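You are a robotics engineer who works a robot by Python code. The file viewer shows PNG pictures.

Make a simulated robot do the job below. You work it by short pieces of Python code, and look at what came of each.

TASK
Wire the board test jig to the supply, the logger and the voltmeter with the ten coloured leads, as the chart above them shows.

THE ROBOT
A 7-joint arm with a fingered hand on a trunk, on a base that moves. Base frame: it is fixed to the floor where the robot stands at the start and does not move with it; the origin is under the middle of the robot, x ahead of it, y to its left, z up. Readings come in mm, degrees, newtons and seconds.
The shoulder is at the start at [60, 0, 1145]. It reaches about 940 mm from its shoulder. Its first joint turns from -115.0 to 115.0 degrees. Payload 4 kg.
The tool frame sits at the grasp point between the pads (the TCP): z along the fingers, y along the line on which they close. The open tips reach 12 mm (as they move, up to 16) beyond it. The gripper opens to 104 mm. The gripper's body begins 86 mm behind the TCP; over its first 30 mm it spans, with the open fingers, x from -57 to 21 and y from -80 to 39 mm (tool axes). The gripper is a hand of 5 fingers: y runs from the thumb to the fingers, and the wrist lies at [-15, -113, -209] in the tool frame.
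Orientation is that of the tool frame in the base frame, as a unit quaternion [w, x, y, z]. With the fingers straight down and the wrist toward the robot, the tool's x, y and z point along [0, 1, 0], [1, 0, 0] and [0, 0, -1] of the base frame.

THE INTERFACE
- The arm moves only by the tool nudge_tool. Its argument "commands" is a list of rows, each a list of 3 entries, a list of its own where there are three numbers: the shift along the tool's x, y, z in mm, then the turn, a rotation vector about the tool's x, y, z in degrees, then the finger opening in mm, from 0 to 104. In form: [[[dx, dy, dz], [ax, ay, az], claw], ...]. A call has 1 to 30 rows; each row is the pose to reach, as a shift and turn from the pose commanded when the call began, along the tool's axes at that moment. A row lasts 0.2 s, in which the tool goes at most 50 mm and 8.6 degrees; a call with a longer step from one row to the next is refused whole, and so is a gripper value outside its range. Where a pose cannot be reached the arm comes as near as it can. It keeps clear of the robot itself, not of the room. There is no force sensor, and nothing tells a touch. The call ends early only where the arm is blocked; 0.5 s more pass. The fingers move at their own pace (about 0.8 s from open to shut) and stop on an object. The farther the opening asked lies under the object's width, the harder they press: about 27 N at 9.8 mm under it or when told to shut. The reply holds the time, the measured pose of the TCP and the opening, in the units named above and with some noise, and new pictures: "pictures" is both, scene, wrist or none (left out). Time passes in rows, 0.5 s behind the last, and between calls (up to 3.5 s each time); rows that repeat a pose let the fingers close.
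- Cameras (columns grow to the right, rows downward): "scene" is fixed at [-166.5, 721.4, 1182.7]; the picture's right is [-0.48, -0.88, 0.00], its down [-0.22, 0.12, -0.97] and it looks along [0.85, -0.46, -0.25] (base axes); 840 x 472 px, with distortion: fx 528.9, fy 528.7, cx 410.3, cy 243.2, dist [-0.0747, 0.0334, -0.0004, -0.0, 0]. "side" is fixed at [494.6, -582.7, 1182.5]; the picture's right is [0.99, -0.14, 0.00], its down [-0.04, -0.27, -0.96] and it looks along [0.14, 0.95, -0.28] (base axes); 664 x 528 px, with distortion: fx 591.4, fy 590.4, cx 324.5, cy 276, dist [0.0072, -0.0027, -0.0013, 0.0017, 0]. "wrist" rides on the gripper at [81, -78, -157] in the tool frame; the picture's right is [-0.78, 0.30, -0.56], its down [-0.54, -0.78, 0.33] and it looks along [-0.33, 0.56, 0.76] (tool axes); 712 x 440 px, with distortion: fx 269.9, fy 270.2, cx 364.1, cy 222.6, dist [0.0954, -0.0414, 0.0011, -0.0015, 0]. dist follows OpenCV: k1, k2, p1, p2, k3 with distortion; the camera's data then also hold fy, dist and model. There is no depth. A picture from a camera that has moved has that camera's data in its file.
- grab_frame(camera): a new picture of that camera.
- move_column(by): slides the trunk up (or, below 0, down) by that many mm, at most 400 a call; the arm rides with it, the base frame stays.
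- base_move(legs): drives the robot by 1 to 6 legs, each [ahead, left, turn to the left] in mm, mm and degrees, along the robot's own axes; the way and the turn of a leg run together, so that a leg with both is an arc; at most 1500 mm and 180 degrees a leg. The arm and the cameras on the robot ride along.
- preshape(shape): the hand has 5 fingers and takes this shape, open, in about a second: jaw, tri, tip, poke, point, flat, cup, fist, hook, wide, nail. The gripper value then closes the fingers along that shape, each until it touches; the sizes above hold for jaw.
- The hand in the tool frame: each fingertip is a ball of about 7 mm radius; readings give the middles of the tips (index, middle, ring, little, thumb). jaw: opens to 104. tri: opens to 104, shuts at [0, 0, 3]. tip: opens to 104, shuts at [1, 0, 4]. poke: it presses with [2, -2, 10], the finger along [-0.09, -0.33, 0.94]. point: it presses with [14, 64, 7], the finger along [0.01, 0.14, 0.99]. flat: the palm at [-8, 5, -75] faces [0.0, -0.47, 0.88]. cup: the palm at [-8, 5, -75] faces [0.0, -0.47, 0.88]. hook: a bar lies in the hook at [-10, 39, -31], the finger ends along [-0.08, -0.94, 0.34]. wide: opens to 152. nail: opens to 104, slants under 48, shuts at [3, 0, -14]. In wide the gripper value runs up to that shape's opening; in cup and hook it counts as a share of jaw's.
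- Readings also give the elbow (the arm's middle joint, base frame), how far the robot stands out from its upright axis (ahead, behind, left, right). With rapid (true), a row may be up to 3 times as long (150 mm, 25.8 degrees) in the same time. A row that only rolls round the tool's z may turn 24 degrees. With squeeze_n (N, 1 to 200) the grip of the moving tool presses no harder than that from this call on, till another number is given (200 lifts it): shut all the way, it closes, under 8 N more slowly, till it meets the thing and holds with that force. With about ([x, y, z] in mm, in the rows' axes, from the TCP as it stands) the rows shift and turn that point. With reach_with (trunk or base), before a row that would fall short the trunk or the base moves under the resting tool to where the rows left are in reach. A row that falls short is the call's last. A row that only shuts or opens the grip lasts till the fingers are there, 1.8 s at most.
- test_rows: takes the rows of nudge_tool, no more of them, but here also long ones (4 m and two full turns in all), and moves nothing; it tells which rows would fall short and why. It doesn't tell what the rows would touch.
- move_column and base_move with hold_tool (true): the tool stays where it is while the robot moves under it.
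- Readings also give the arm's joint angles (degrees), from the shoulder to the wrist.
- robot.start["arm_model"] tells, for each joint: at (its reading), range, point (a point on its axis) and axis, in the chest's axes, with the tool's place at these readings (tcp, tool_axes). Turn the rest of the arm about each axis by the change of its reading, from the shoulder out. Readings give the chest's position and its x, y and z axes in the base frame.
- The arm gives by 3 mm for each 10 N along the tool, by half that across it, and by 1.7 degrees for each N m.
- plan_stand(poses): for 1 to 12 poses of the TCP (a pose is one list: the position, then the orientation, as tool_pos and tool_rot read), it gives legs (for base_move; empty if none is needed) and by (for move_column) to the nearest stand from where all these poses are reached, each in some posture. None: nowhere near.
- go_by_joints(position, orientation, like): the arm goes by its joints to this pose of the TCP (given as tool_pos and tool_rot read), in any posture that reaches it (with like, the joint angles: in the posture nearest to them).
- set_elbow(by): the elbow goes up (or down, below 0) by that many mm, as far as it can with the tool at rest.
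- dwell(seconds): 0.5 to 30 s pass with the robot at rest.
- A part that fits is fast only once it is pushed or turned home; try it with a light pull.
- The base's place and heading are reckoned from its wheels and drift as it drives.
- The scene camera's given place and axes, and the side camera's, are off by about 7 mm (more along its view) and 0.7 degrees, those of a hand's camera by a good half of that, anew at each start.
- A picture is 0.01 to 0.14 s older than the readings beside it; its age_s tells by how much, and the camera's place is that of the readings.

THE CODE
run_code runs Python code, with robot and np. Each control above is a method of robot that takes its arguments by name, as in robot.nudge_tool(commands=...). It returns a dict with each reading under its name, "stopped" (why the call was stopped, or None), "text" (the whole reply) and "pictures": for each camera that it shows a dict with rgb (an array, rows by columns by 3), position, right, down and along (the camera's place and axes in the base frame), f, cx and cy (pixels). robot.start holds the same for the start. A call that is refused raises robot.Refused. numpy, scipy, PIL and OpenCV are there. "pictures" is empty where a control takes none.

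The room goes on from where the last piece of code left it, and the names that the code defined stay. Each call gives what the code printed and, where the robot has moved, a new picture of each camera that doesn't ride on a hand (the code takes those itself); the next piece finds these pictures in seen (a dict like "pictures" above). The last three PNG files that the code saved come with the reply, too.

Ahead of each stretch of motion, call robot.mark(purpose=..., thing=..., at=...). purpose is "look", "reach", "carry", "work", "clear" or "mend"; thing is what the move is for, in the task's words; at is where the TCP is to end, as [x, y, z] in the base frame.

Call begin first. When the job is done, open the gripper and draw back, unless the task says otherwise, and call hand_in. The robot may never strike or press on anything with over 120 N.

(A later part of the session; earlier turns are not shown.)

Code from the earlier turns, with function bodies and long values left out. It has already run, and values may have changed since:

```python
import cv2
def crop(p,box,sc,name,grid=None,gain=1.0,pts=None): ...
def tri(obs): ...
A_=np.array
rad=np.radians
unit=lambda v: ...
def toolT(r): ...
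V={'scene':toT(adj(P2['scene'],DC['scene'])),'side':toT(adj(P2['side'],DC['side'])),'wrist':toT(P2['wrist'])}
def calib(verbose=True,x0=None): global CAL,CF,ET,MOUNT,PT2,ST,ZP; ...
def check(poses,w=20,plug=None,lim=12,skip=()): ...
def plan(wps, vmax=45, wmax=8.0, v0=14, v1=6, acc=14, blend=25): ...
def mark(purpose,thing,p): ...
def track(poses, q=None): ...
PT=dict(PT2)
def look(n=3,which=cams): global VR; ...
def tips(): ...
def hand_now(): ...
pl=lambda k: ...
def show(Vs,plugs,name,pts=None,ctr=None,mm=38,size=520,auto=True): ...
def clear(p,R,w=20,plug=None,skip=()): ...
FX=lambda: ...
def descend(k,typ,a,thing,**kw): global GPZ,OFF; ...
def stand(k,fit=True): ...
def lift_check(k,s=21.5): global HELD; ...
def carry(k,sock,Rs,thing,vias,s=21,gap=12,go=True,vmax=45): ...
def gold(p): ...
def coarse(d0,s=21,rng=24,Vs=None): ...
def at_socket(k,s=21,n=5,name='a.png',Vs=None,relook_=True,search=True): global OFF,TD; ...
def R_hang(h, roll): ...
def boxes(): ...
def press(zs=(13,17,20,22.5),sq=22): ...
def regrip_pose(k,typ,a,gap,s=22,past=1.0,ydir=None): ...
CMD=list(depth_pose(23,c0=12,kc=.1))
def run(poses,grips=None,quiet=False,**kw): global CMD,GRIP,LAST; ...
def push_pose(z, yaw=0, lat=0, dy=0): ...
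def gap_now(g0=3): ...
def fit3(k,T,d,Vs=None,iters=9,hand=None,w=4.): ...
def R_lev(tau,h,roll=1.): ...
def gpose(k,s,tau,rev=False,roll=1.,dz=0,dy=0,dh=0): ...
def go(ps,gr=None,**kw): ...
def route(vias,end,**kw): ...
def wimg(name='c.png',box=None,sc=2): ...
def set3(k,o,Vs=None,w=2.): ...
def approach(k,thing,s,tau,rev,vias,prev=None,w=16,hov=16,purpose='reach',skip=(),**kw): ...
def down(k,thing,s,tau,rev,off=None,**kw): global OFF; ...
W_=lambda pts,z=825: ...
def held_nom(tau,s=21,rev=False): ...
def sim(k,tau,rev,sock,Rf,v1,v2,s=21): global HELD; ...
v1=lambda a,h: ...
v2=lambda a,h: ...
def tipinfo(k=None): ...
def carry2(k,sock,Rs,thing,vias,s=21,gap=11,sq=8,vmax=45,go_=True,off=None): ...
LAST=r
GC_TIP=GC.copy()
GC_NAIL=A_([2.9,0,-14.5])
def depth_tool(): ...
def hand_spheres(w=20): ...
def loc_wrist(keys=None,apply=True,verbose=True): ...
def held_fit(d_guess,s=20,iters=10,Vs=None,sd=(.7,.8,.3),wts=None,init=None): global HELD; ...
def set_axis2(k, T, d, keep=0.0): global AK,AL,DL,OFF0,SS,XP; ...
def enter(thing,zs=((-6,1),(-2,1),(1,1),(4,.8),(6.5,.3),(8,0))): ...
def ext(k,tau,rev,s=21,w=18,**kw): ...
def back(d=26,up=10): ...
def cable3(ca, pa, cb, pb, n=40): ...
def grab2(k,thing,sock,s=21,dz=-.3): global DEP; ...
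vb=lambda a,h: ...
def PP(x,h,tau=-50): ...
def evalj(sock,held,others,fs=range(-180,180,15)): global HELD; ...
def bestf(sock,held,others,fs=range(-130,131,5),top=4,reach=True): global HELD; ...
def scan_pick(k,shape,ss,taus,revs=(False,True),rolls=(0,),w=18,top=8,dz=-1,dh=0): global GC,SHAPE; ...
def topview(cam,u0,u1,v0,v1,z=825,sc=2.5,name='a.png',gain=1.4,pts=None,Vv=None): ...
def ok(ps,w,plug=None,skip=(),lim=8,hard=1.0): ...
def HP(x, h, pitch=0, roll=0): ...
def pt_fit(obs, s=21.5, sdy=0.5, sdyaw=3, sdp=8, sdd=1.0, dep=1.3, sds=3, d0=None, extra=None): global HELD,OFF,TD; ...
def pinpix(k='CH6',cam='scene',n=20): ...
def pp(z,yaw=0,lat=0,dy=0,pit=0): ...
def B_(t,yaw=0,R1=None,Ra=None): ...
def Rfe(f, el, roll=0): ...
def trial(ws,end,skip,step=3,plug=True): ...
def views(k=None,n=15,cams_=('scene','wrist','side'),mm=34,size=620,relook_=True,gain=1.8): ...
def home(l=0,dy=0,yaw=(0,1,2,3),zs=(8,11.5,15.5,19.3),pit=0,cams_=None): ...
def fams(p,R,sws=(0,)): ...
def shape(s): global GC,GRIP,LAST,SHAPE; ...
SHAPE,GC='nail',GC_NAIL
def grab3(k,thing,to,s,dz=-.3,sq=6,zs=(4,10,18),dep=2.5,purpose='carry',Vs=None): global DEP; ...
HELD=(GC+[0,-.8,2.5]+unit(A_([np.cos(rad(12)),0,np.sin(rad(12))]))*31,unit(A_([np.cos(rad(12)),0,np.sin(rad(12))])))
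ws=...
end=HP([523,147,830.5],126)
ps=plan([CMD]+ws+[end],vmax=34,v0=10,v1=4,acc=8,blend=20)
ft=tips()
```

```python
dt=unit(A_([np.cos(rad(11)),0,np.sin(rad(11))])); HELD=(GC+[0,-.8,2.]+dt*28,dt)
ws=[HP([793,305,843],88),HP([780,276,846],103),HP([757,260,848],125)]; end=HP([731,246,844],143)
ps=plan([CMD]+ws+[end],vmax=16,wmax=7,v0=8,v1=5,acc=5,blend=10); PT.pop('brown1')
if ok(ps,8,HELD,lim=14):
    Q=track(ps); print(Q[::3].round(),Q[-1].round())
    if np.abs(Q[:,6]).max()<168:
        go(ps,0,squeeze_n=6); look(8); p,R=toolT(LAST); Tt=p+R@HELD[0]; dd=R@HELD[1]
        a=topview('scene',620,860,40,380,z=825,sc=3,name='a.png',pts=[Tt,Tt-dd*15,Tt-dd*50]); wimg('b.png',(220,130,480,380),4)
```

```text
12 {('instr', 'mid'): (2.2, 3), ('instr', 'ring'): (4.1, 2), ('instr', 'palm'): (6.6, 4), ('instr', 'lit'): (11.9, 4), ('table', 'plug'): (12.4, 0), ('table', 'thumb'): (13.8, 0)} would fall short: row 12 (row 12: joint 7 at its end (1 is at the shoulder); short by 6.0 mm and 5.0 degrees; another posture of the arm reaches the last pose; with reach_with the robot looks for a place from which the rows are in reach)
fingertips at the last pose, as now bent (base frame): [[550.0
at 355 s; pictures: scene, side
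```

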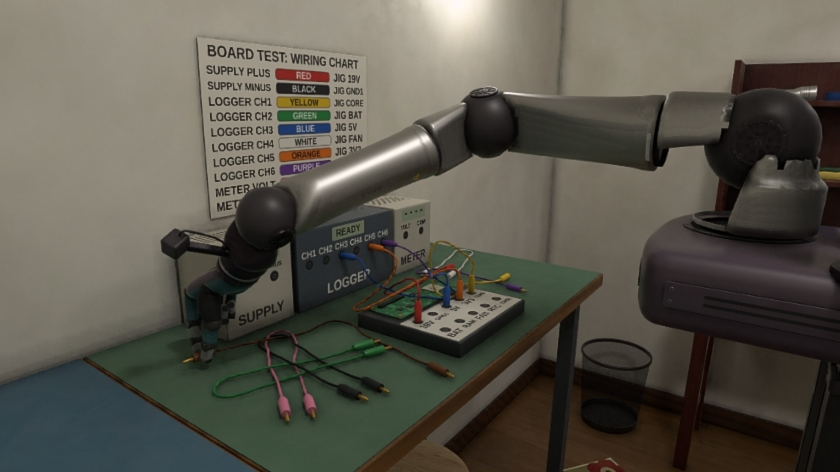

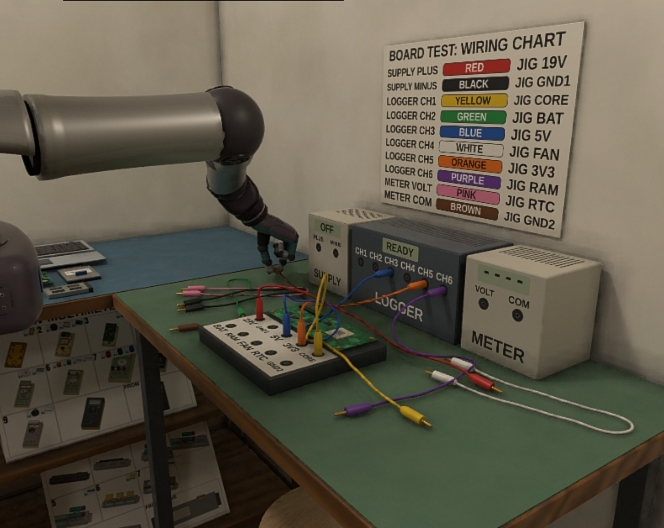

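```python
print('start'); fams(*CMD,sws=(-75,-50,-25,0,25)); print('end'); fams(*end,sws=(-90,-75,-50,-25,0,25,50))
for he,ro in ((130,0),(135,8),(135,-8)):
    ws=[HP([790,305,843],88),HP([775,277,846],102),HP([755,260,848],118,0,ro/2)]; e2=HP([731,246,844],he,0,ro)
    ps=plan([CMD]+ws+[e2],vmax=16,wmax=7,v0=8,v1=5,acc=5,blend=10); ok(ps,8,HELD,lim=12); print(track(ps)[-1].round())
```

```text
start
  sw -75 [-65.  90. -72.  66.  88.  35.   8.]
  sw -75 [ -65.   90.  -72.   66.  -92.  -35. -172.]
  sw -50 [-58.  78. -50.  66.  60.  22.  16.]
  sw -50 [ -58.   78.  -50.   66. -120.  -22. -164.]
  sw -25 [-47.  70. -26.  66.   2.  14.  54.]
  sw -25 [ -47.   70.  -26.   66. -178.  -14. -126.]
  sw 0 [-33.  67.   0.  66. -58.  21.  95.]
  sw 0 [-33.  67.   0.  66. 122. -21. -85.]
  sw 25 [-19.  70.  26.  66. -87.  34. 104.]
  sw 25 [-19.  70.  26.  66.  93. -34. -76.]
end
  sw -90 [-54.  98. -83.  78. 135.  86. -79.]
  sw -90 [-54.  98. -83.  78. -45. -86. 101.]
  sw -75 [-52.  89. -72.  78. 124.  78. -85.]
  sw -75 [-52.  89. -72.  78. -56. -78.  95.]
  sw -50 [-44.  75. -51.  78. 107.  64. -93.]
  sw -50 [-44.  75. -51.  78. -73. -64.  87.]
  sw -25 [-32.  65. -27.  78.  89.  49. -95.]
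  sw -25 [-32.  65. -27.  78. -91. -49.  85.]
  sw 0 [-14.  61.   0.  78.  65.  33. -90.]
  sw 0 [ -14.   61.    0.   78. -115.  -33.   90.]
  sw 25 [  3.  65.  27.  78.  24.  22. -66.]
  sw 25 [   3.   65.   27.   78. -156.  -22.  114.]
  sw 50 [ 16.  75.  51.  78. -34.  23. -25.]
  sw 50 [ 16.  75.  51.  78. 146. -23. 155.]
10 {('instr', 'ring'): (6.7, 1), ('instr', 'mid'): (6.7, 3), ('instr', 'palm'): (10.1, 0)} reach ok
[  20.   79.   60.   84.  102.  -24. -157.]
11 {('instr', 'mid'): (6.5, 3), ('instr', 'ring'): (6.8, 1), ('instr', 'palm'): (10.1, 0)} reach ok
[  23.   80.   59.   87.  105.  -14. -167.]
11 {('instr', 'mid'): (6.5, 3), ('instr', 'ring'): (6.8, 1), ('instr', 'palm'): (10.1, 0)} reach ok
[  16.   79.   61.   76.  118.  -35. -174.]
at 355 s; pictures: scene, side
```

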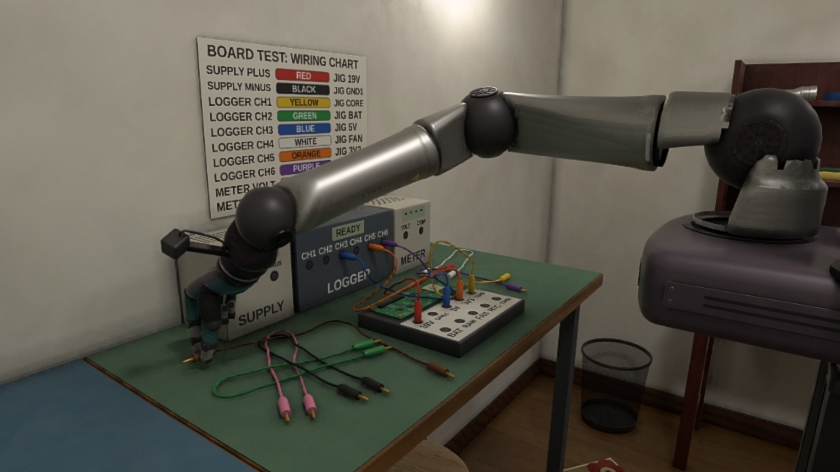

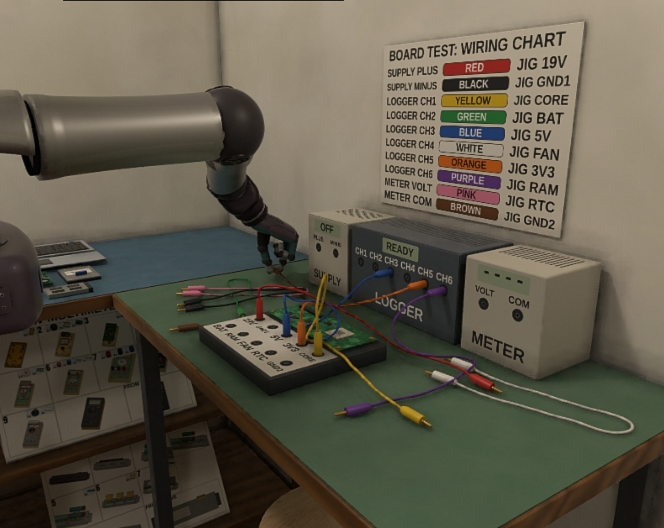

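```python
ws=[HP([790,305,843],88),HP([775,277,846],102),HP([755,258,848],118)]; end=HP([734,244,844],132)
ps=plan([CMD]+ws+[end],vmax=16,wmax=7,v0=8,v1=5,acc=5,blend=10)
if ok(ps,8,HELD,lim=12):
    go(ps,0,squeeze_n=6); look(8); p,R=toolT(LAST); Tt=p+R@HELD[0]; dd=R@HELD[1]
    a=topview('scene',620,860,40,380,z=825,sc=3,name='a.png',pts=[Tt,Tt-dd*15,Tt-dd*50]); wimg('b.png',(220,130,480,380),4)
```

```text
11 {('instr', 'mid'): (6.0, 3), ('instr', 'ring'): (7.0, 2), ('instr', 'palm'): (10.0, 1)} reach ok
at [735.26 244.22 849.  ] err [0.5  0.31 2.06] grip 3.6 q [  25.   89.   73.   83.   92.  -35. -160.]
at 358 s; pictures: scene, side, a.png, b.png
```

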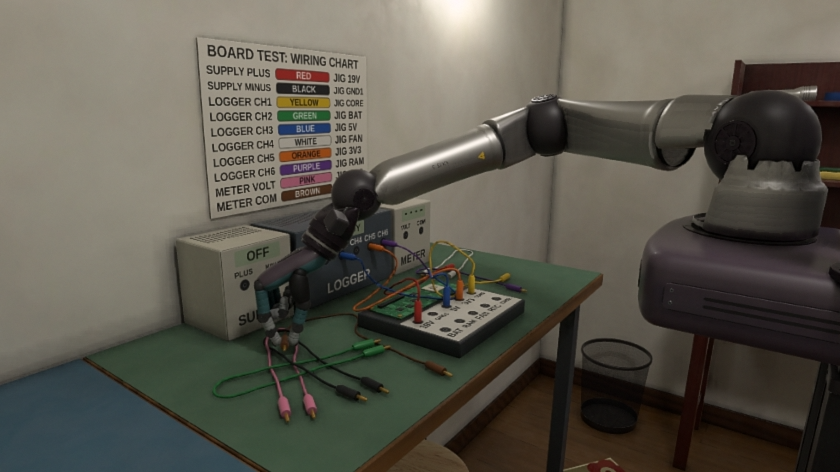

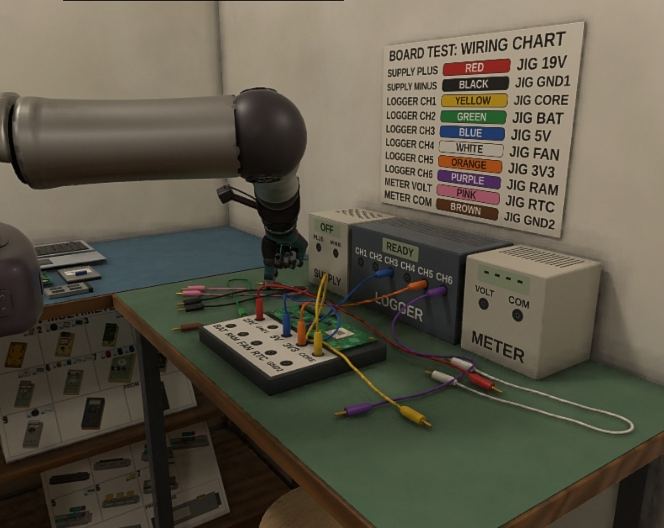

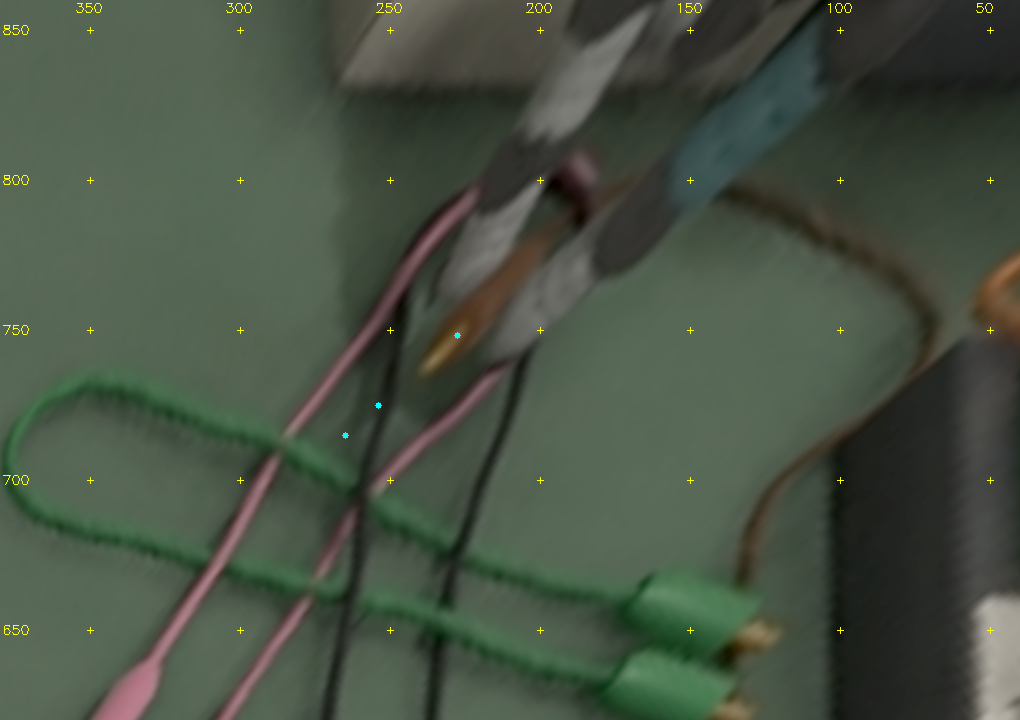

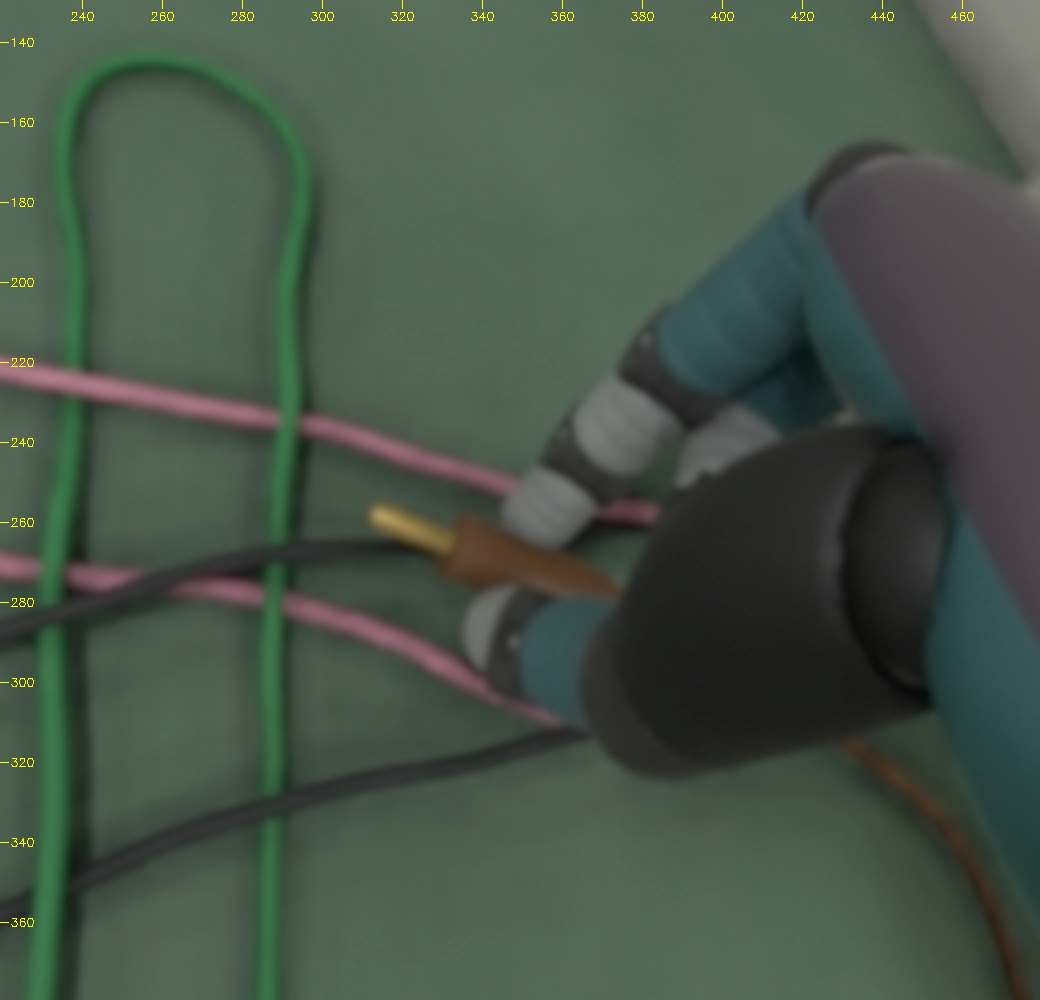

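```python
look(25); im=np.clip(V['wrist']['rgb'],0,255).astype('uint8')
crop(im,(205,205,315,365),7,'b.png',grid=10,gain=1.8)
g=cv2.cvtColor(im,cv2.COLOR_RGB2GRAY); g=np.clip((g.astype(float)-10)*2.6,0,255).astype('uint8'); crop(np.dstack([g]*3),(205,205,315,365),7,'c.png',grid=10)
p,R=toolT(LAST); Tt=p+R@HELD[0]; dd=R@HELD[1]
a=topview('wrist',630,830,170,330,z=824,sc=5,name='a.png',pts=[Tt,Tt-dd*15,Tt-dd*50])
```

```text
at 358 s; pictures: b.png, c.png, a.png
```

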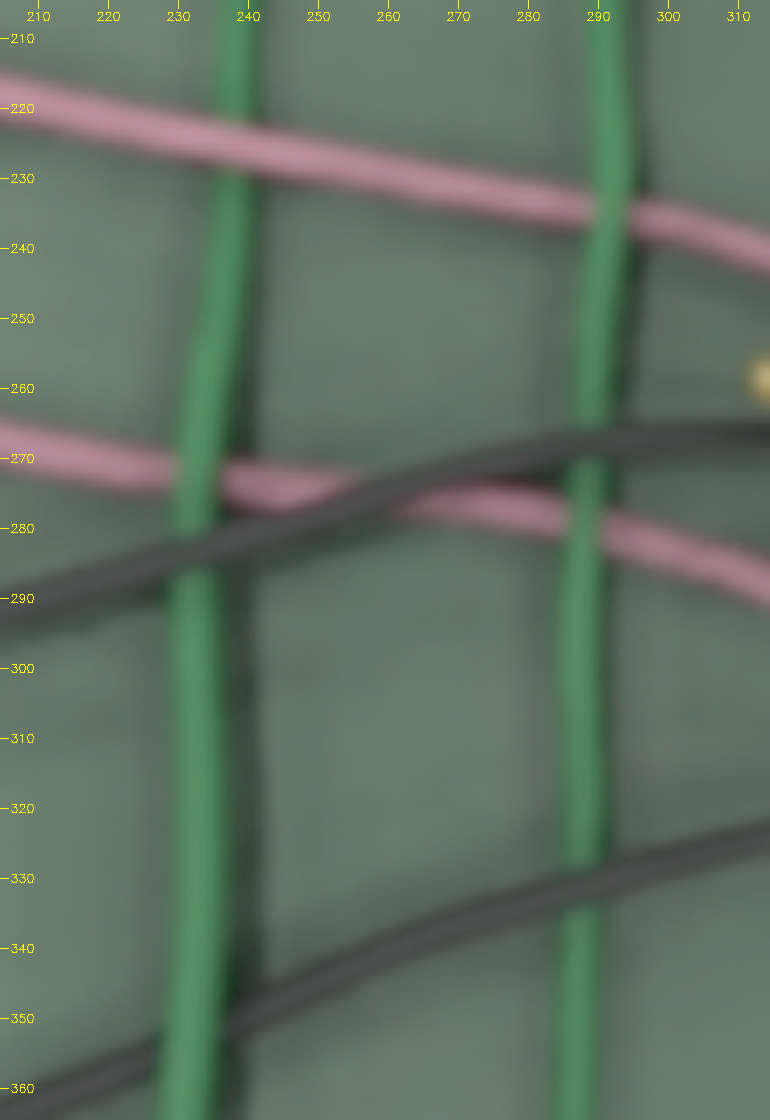

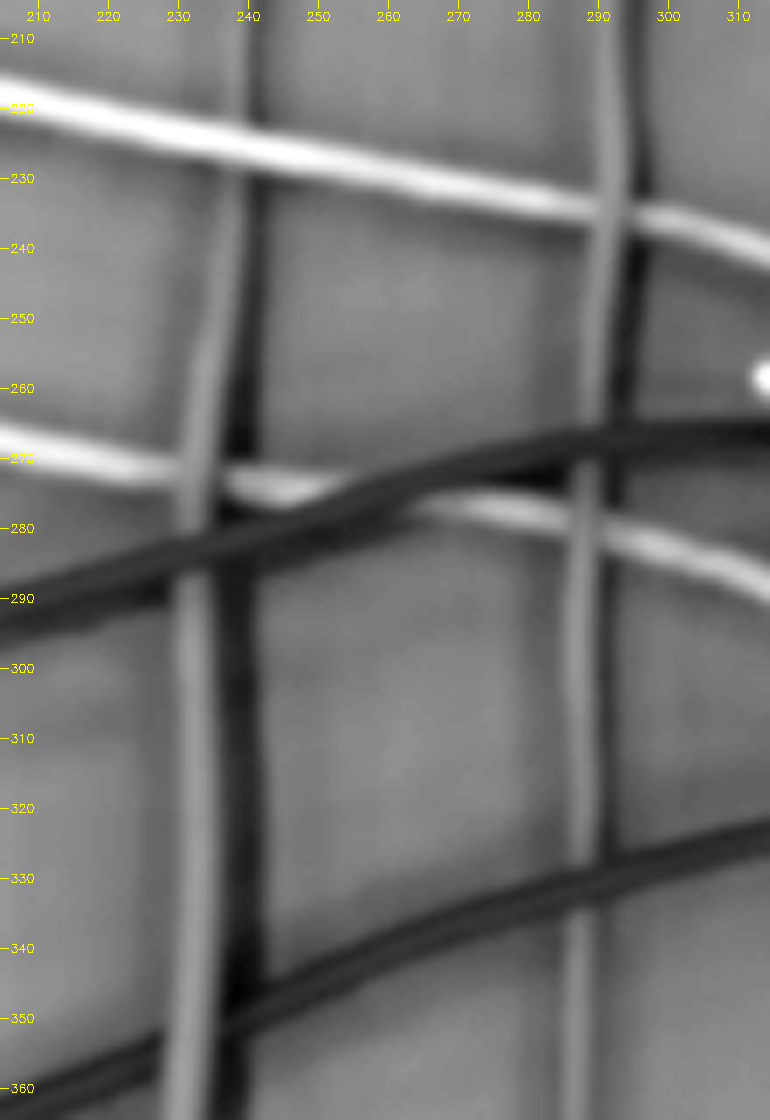

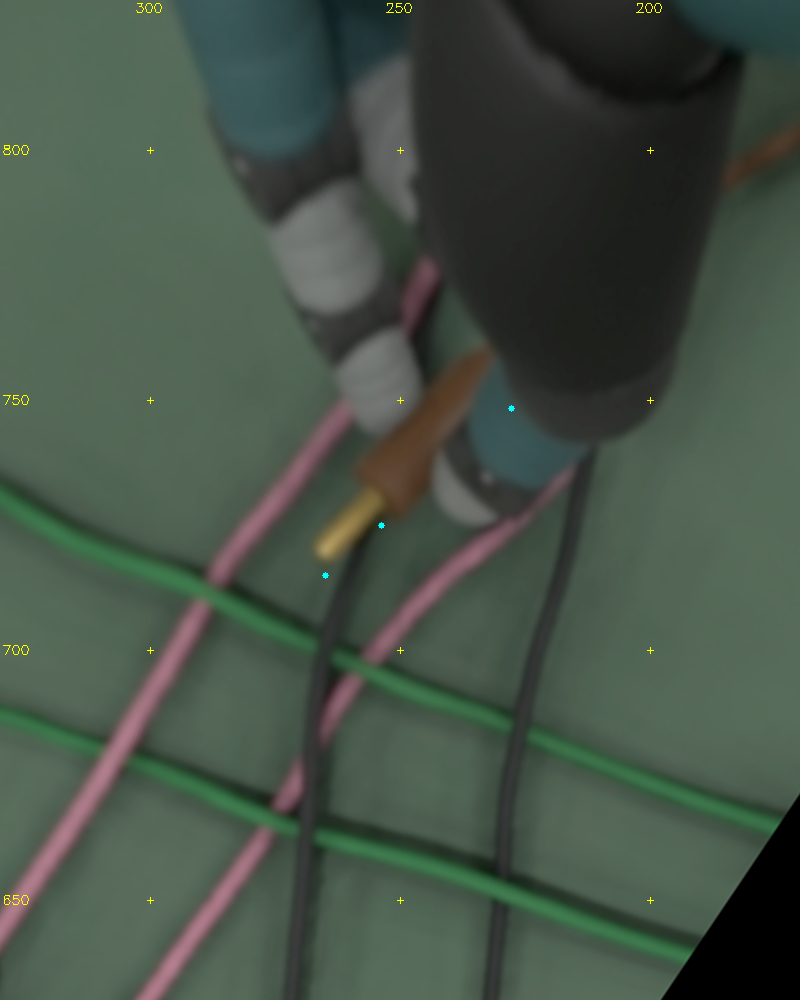

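```python
e1=HP([740,236,840],133); e2=HP([740,235.5,829.8],133); ps=plan([CMD,e1,e2],vmax=9,v0=8,v1=4,acc=4,blend=3)
if ok(ps,8,HELD,lim=12,hard=0):
    mark('carry','brown lead',e2[0]); go(ps,0); mark('clear','brown lead',e2[0]+[0,0,70]); run([CMD],17,quiet=True)
    X=CMD[0]+CMD[1]@HELD[0]; dd=CMD[1]@HELD[1]; PT['brown1']=(X,X-dd*50)
    look(8); a=topview('scene',600,860,40,380,z=825,sc=3,name='a.png',pts=[X,X-dd*15,X-dd*50]); wimg('b.png',(220,130,480,380),4)
    for k in ('red1',): fit3(k,*pl(k),Vs=FX(),w=2)
bestf('PLUS',held_nom(20,22),[],fs=range(-180,181,15),top=25); bestf('PLUS',held_nom(-52,22,True),[],fs=range(-30,31,15),top=5)
```

```text
4 {('table', 'plug'): (1.1, 3), ('table', 'thumb'): (2.5, 3), ('table', 'index'): (3.0, 3), ('table', 'pin'): (5.4, 3)} reach ok
at [740.14 234.39 834.7 ] err [-0.61 -1.04  1.96] grip 1.3 q [  25.   91.   73.   81.   93.  -35. -165.]
red1 [ 767.35 -299.24  823.85] [ 762.79 -249.69  828.77] head -84.7 pitch -5.6 0.1
PLUS -15 clear 14.4 margin 28 [-41.  82. -20.  32. -33.  86. 138.] [(('instr', 'index'), (14.4, 2)), (('instr', 'thumb'), (14.5, 2))]
PLUS 0 clear 14.4 margin 38 [-47.  77. -41.  46.  -1.  69. 130.] [(('instr', 'index'), (14.4, 2)), (('instr', 'thumb'), (14.5, 2))]
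PLUS 15 clear 14.4 margin 38 [-43.  68. -33.  57.   2.  56. 128.] [(('instr', 'index'), (14.4, 2)), (('instr', 'thumb'), (14.5, 2))]
PLUS 30 clear 14.4 margin 40 [-29.  60. -12.  65.  -6.  45. 129.] [(('instr', 'index'), (14.4, 2)), (('instr', 'thumb'), (14.5, 2))]
PLUS 45 clear 14.4 margin 40 [-18.  57.   0.  71.   2.  35. 120.] [(('instr', 'index'), (14.4, 2)), (('instr', 'thumb'), (14.5, 2))]
PLUS 60 clear 14.4 margin 40 [-12.  58.  -0.  74.  33.  31.  92.] [(('instr', 'index'), (14.4, 2)), (('instr', 'thumb'), (14.5, 2))]
PLUS 75 clear 14.4 margin 40 [-8. 61.  0. 76. 62. 37. 66.] [(('instr', 'index'), (14.4, 2)), (('instr', 'thumb'), (14.5, 2))]
PLUS 90 clear -8.0 margin 40 [-4. 66.  0. 74. 80. 48. 52.] [(('instr', 'cam'), (-8.0, 2)), (('instr', 'index'), (14.4, 2))]
PLUS 105 clear -18.3 margin 40 [-2. 74. -0. 70. 91. 61. 45.] [(('instr', 'cam'), (-18.3, 2)), (('CH3', 'cam'), (2.9, 2))]
PLUS 120 clear -18.3 margin 40 [-1. 82. -0. 64. 99. 74. 44.] [(('instr', 'cam'), (-18.3, 2)), (('pcb', 'wrist'), (-5.8, 0))]
PLUS 165 clear -44.0 margin 22 [  5. 116.  44.  29.  83.  90.  55.] [(('table', 'wrist'), (-44.0, 0)), (('table', 'palm'), (-18.0, 0))]
PLUS 135 clear -54.6 margin 38 [12. 94. 26. 55. 82. 72. 45.] [(('pcb', 'wrist'), (-54.6, 0)), (('jig', 'wrist'), (-54.0, 0))]
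PLUS 150 clear -55.0 margin 35 [ 14. 108.  42.  44.  72.  77.  49.] [(('table', 'wrist'), (-55.0, 0)), (('jig', 'wrist'), (-36.6, 0))]
PLUS -30 clear 14.2 margin 40 [-24.  55.   0.  85.  -1.  -3. -96.] [(('instr', 'thumb'), (14.2, 2)), (('instr', 'index'), (15.1, 2))]
PLUS -15 clear 14.2 margin 40 [-19.  55.   0.  88. -48. -18. -43.] [(('instr', 'thumb'), (14.2, 2)), (('instr', 'index'), (15.1, 2))]
PLUS 0 clear 14.2 margin 40 [-14.  57.  -0.  90. -50. -34. -36.] [(('instr', 'thumb'), (14.2, 2)), (('instr', 'index'), (15.1, 2))]
PLUS 15 clear 14.2 margin 40 [-10.  61.  -0.  90. -50. -50. -30.] [(('instr', 'thumb'), (14.2, 2)), (('instr', 'index'), (15.1, 2))]
PLUS 30 clear 14.2 margin 40 [ -8.  67.  -0.  87. -49. -64. -24.] [(('instr', 'thumb'), (14.2, 2)), (('instr', 'index'), (15.1, 2))]
at 361 s; pictures: scene, side, a.png, b.png
```

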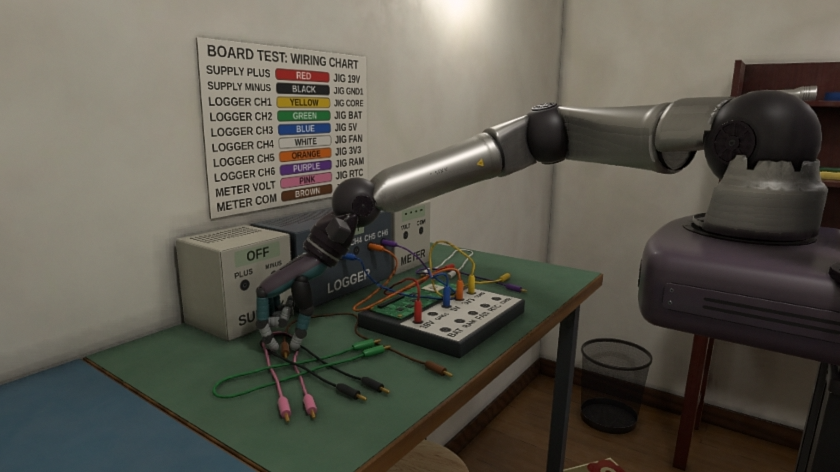

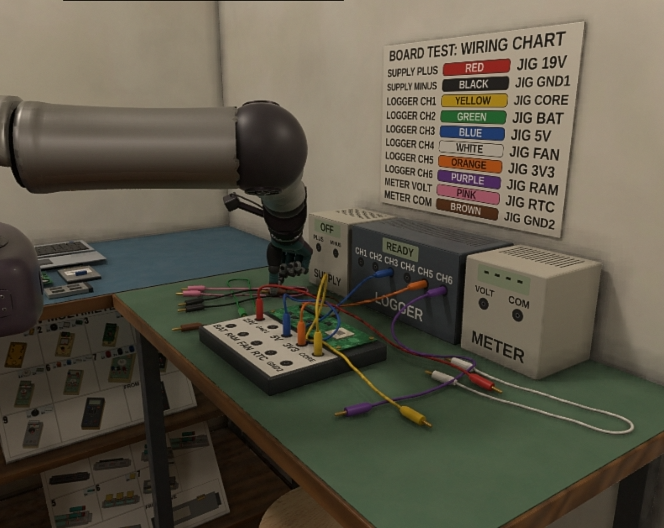

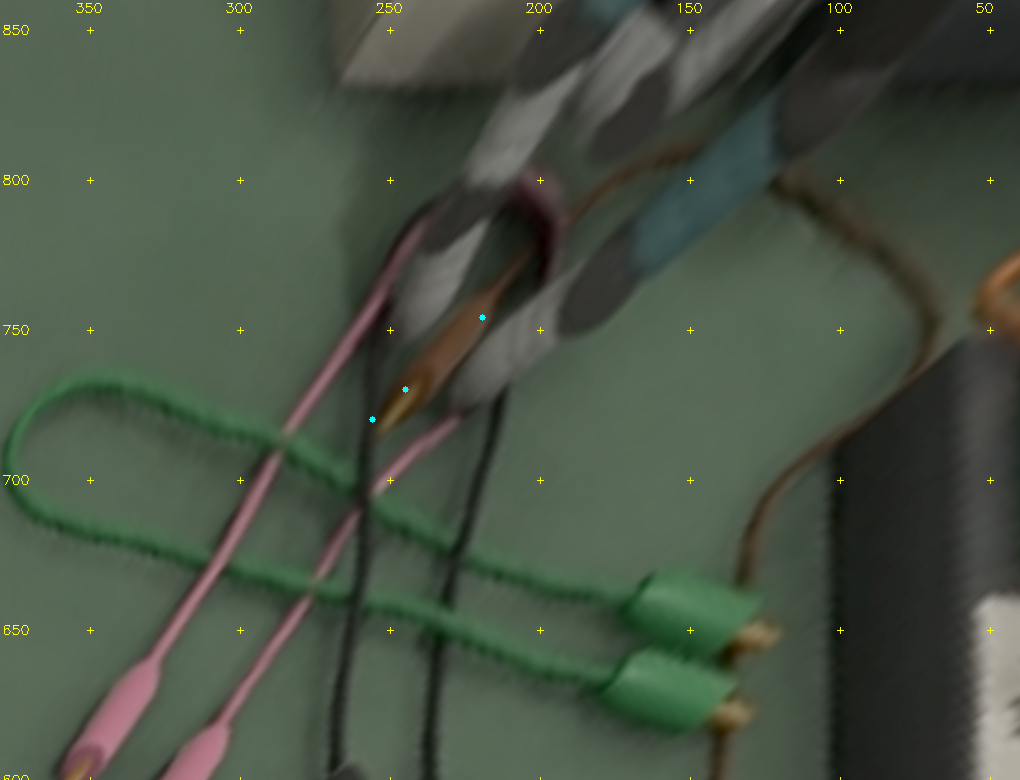

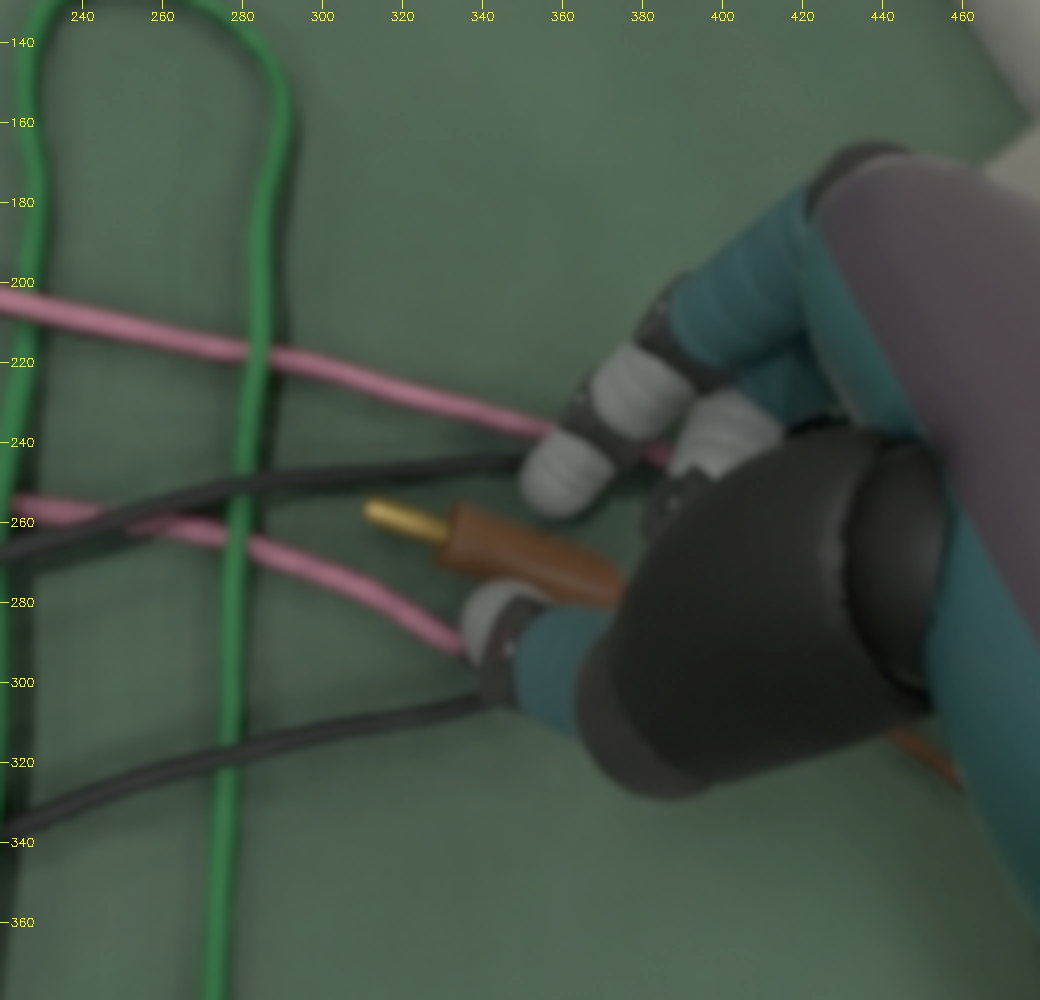

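```python
crop(np.clip(V['scene']['rgb'],0,255).astype('uint8'),(340,225,530,330),7,'a.png',grid=10,gain=1.6)
crop(np.clip(V['side']['rgb'],0,255).astype('uint8'),(245,255,435,370),7,'b.png',grid=10,gain=1.6)
```

```text
at 361 s; pictures: a.png, b.png
```

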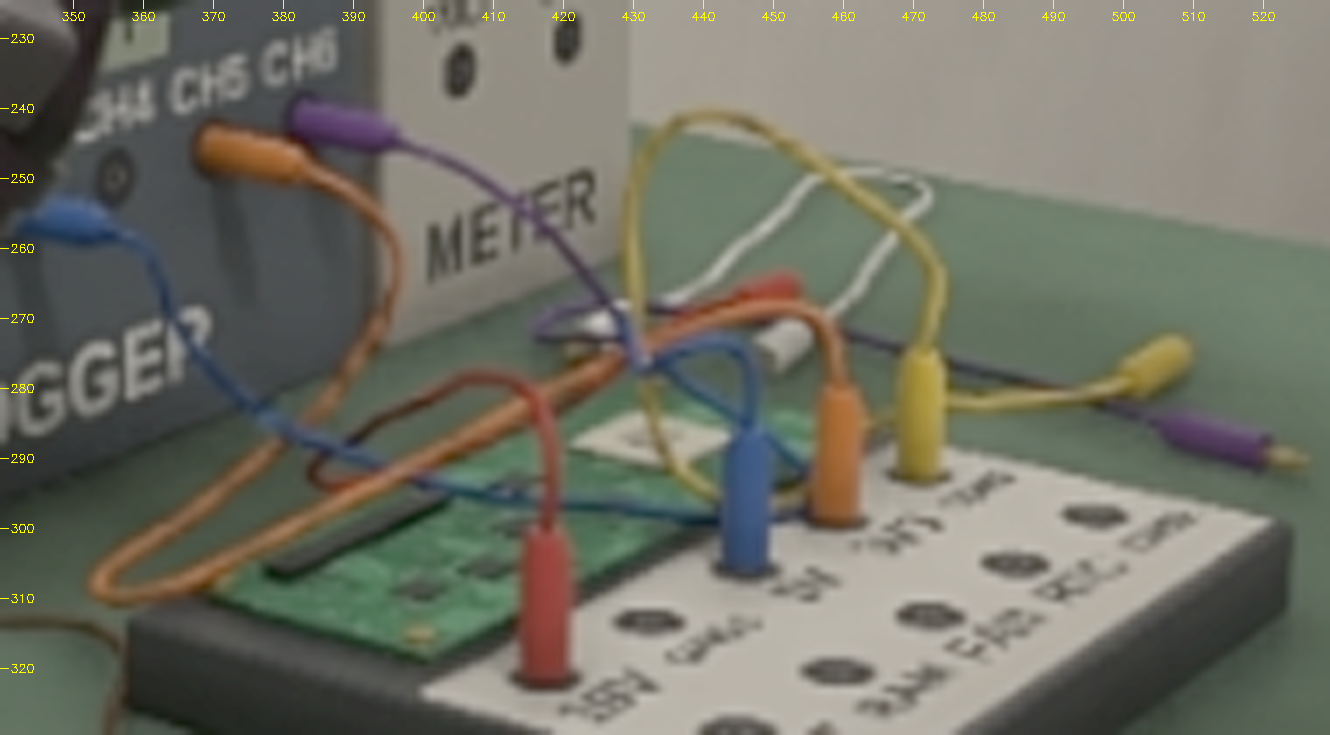

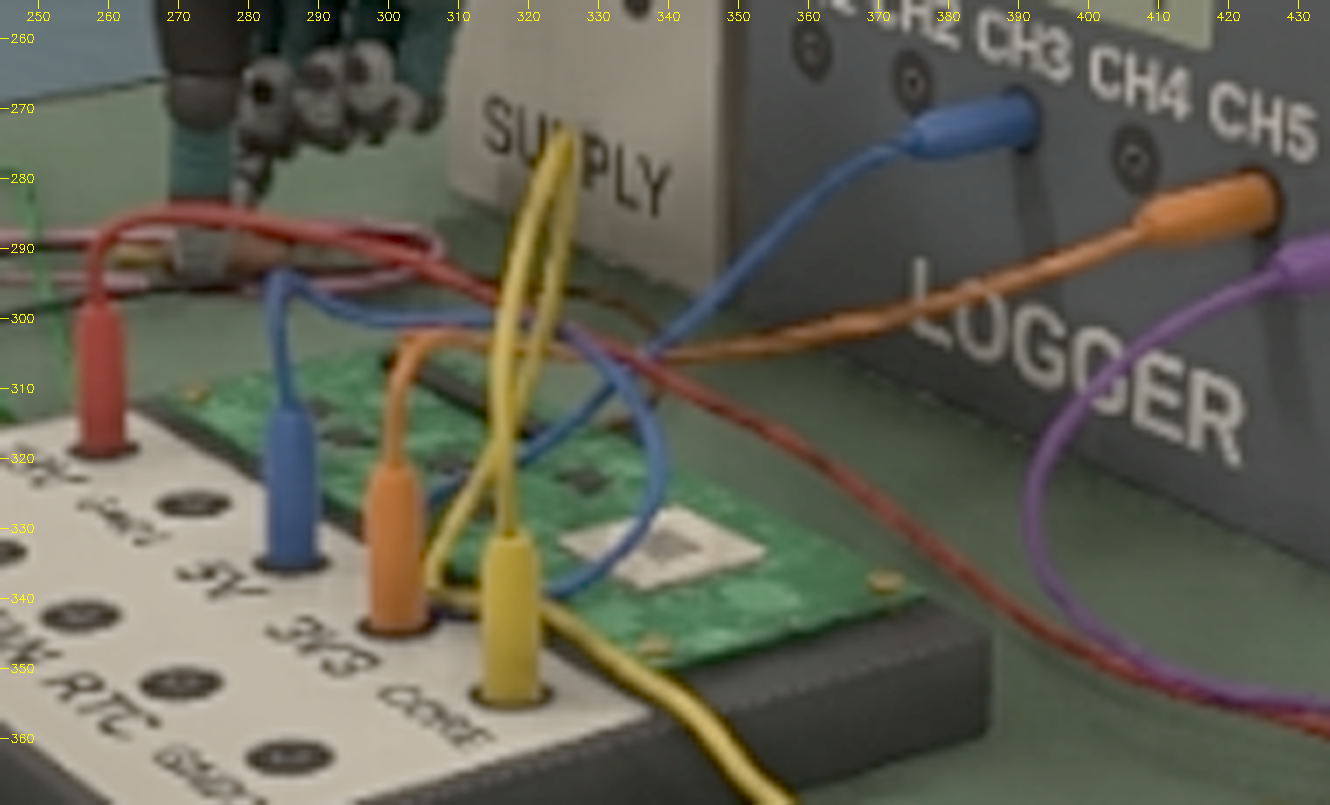

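```python
YL=A_([tri([(V['side'],a),(V['scene'],b)])[0] for a,b in (((317,316),(473.5,264)),((320,290),(458,249)),((325.5,273),(439,241.5)),((323,295),(429.5,262)),((314,322),(433,287)),((306.5,337),(441,296)))]); print(YL.round())
RL=A_([tri([(V['side'],a),(V['scene'],b)])[0] for a,b in (((270,285),(409,278.5)),((305,292),(386,290)),((470,374),(446,266)))]); print(RL.round())
S_,G_=SHAPE,GC; SHAPE,GC='nail',GC_NAIL
for k in ('white1','white2'): fit3(k,*pl(k),Vs=FX(),w=2)
for tau in (-38,-42,-46):
    gp=gpose('red1',23,tau,True,roll=1e-6,dz=-1); cam=gp[0]+gp[1]@A_([80,-80,-171.]); print(tau,cam.round(),np.linalg.norm(YL-cam,axis=1).min().round(),check([gp],18,None,14,skip=('red1',))); fams(*gp,sws=(0,45))
SHAPE,GC=S_,G_; show(FX(),[pl('red1'),pl('white1'),pl('white2')],'a.png',mm=70,size=600)
```

```text
[[ 610. -104.  902.]
 [ 631.  -83.  931.]
 [ 657.  -59.  946.]
 [ 664.  -43.  908.]
 [ 652.  -36.  866.]
 [ 636.  -41.  849.]]
[[ 633.   61.  907.]
 [ 691.   52.  880.]
 [ 759. -253.  834.]]
white1 [ 779.06 -185.97  828.01] [ 788.28 -235.05  825.63] head 100.6 pitch 2.7 0.21
white2 [ 723.86 -202.07  828.03] [ 736.41 -250.43  826.19] head 104.5 pitch 2.1 0.0
-38 [ 670. -112.  903.] 57.0 {('table', 'index'): (-0.3, 0), ('table', 'thumb'): (0.6, 0), ('white2', 'thumb'): (2.6, 0), ('white1', 'index'): (12.4, 0)}
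  sw 0 [  19.   64.    0.   88. -152.   24.  111.]
  sw 0 [ 19.  64.   0.  88.  28. -24. -69.]
  sw 45 [  49.   76.   44.   88. -144.   42.   63.]
  sw 45 [  49.   76.   44.   88.   36.  -42. -117.]
-42 [ 669. -108.  892.] 60.0 {('table', 'index'): (-0.2, 0), ('table', 'thumb'): (0.5, 0), ('white2', 'thumb'): (2.3, 0), ('white1', 'index'): (11.7, 0), ('pcb', 'cam'): (12.2, 0)}
  sw 0 [  18.   65.   -0.   88. -149.   29.  107.]
  sw 0 [ 18.  65.  -0.  88.  31. -29. -73.]
  sw 45 [  48.   76.   44.   88. -146.   46.   63.]
  sw 45 [  48.   76.   44.   88.   34.  -46. -117.]
-46 [ 669. -103.  881.] 63.0 {('table', 'index'): (-0.2, 0), ('table', 'thumb'): (0.4, 0), ('pcb', 'cam'): (0.8, 0), ('white2', 'thumb'): (1.9, 0), ('jig', 'cam'): (10.8, 0), ('white1', 'index'): (11.0, 0)}
  sw 0 [  17.   66.    0.   88. -146.   33.  103.]
  sw 0 [ 17.  66.   0.  88.  34. -33. -77.]
  sw 45 [  47.   77.   43.   88. -149.   50.   64.]
  sw 45 [  47.   77.   43.   88.   31.  -50. -116.]
at 361 s; pictures: a.png
```

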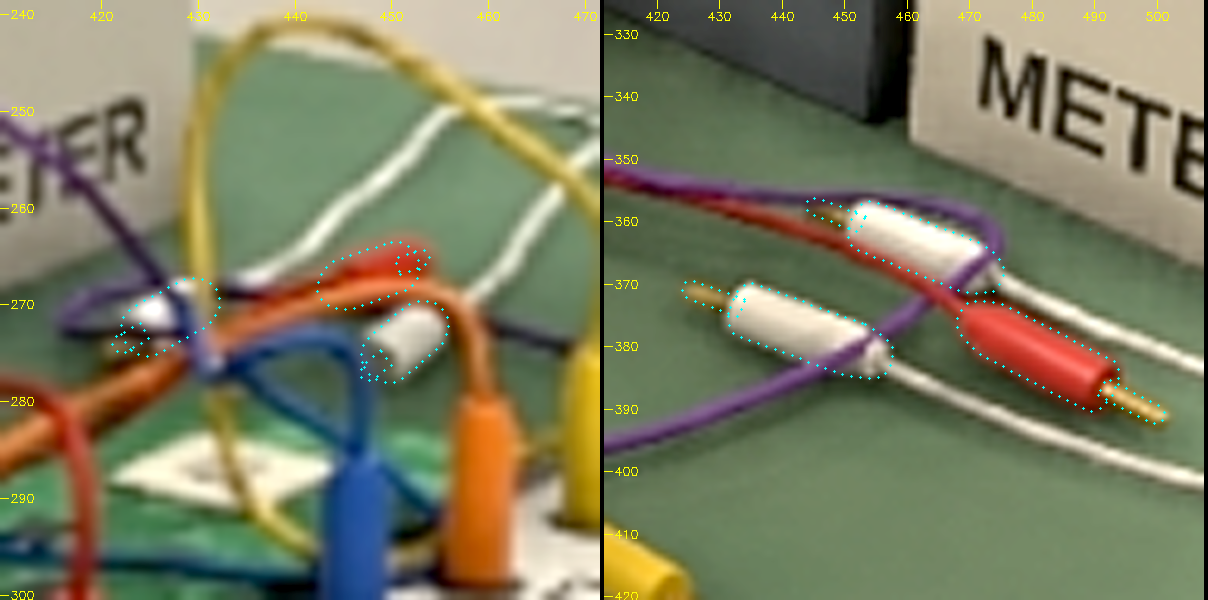

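```python
CAB={'yellow loop':YL}
_clear1=clear
def clear(p,R,w=20,plug=None,skip=()):
    out=_clear1(p,R,w,plug,skip); S=hand_spheres(w); Cc=p+A_([s[0] for s in S])@R.T; rr=A_([s[1] for s in S]); nm=[s[2] for s in S]
    for k,L in CAB.items():
        if k in skip: continue
        Pn=np.vstack([np.linspace(a,b,6) for a,b in zip(L[:-1],L[1:])]); dd=np.linalg.norm(Cc[:,None]-Pn[None],axis=2).min(1)-rr-2
        for i in np.argsort(dd)[:20]:
            if dd[i]<25: out[(k,nm[i])]=min(out.get((k,nm[i]),99),dd[i])
    return out
SHAPE,GC='nail',GC_NAIL; gp=gpose('red1',22,-42,True,roll=1e-6,dz=-.5); SHAPE,GC='tip',GC_TIP
hi=(gp[0]+[-15,0,70],gp[1])
ps=route([(CMD[0]+[0,0,30],0),(A_([725,170,960.]),.2),(A_([720,0,1020.]),.55),(A_([735,-190,990.]),.9)],hi,v0=8,acc=11,v1=10)
print(check([hi],95,None,25))
if ok(ps[1:],17,skip=('brown1',),lim=22):
    Q=track(ps); print(Q[::3].round(),Q[-1].round()); mark('reach','red lead',gp[0]); go(ps,17); shape('nail')
    look(5); loc_wrist(); fit3('red1',*pl('red1'),hand=hand_now(),w=2); a=topview('scene',480,860,40,400,z=825,sc=2.8,name='a.png')
```

```text
{('yellow loop', 'cam'): (19.6, 0)}
17 {('yellow loop', 'cam'): (19.6, 16)} reach ok
[[  21.   80.   60.   81.  112.  -24. -171.]
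 [  24.   65.   59.   90.  111.  -27. -160.]
 [  31.   46.   55.  100.  111.  -29. -153.]
 [  37.   37.   49.  105.   99.  -29. -145.]
 [  40.   40.   39.  104.   72.  -32. -126.]
 [  42.   55.   33.   98.   47.  -37. -111.]] [  42.   59.   31.   95.   42.  -38. -108.]
at [ 748.39 -273.1   888.  ] err [-1.67  1.28 -1.18] grip 18.2 q [  56.   71.   54.   96.   39.  -50. -127.]
[[-0.1, 54.7, 4.5], [-8.6, -4.7, -47.3], [-25.6, -6.5, -54.9], [-36.7, -8.1, -61.1], [0.6, -59.1, 2.2]] 95.0
loc ['VOLT'] -> [-0.19 -0.07 -0.62 -0.02  0.02  0.  ] max res px 0.1
red1 [ 766.74 -301.14  824.29] [ 761.1  -251.82  830.24] head -83.5 pitch -6.8 0.0
at 367 s; pictures: scene, side, a.png
```

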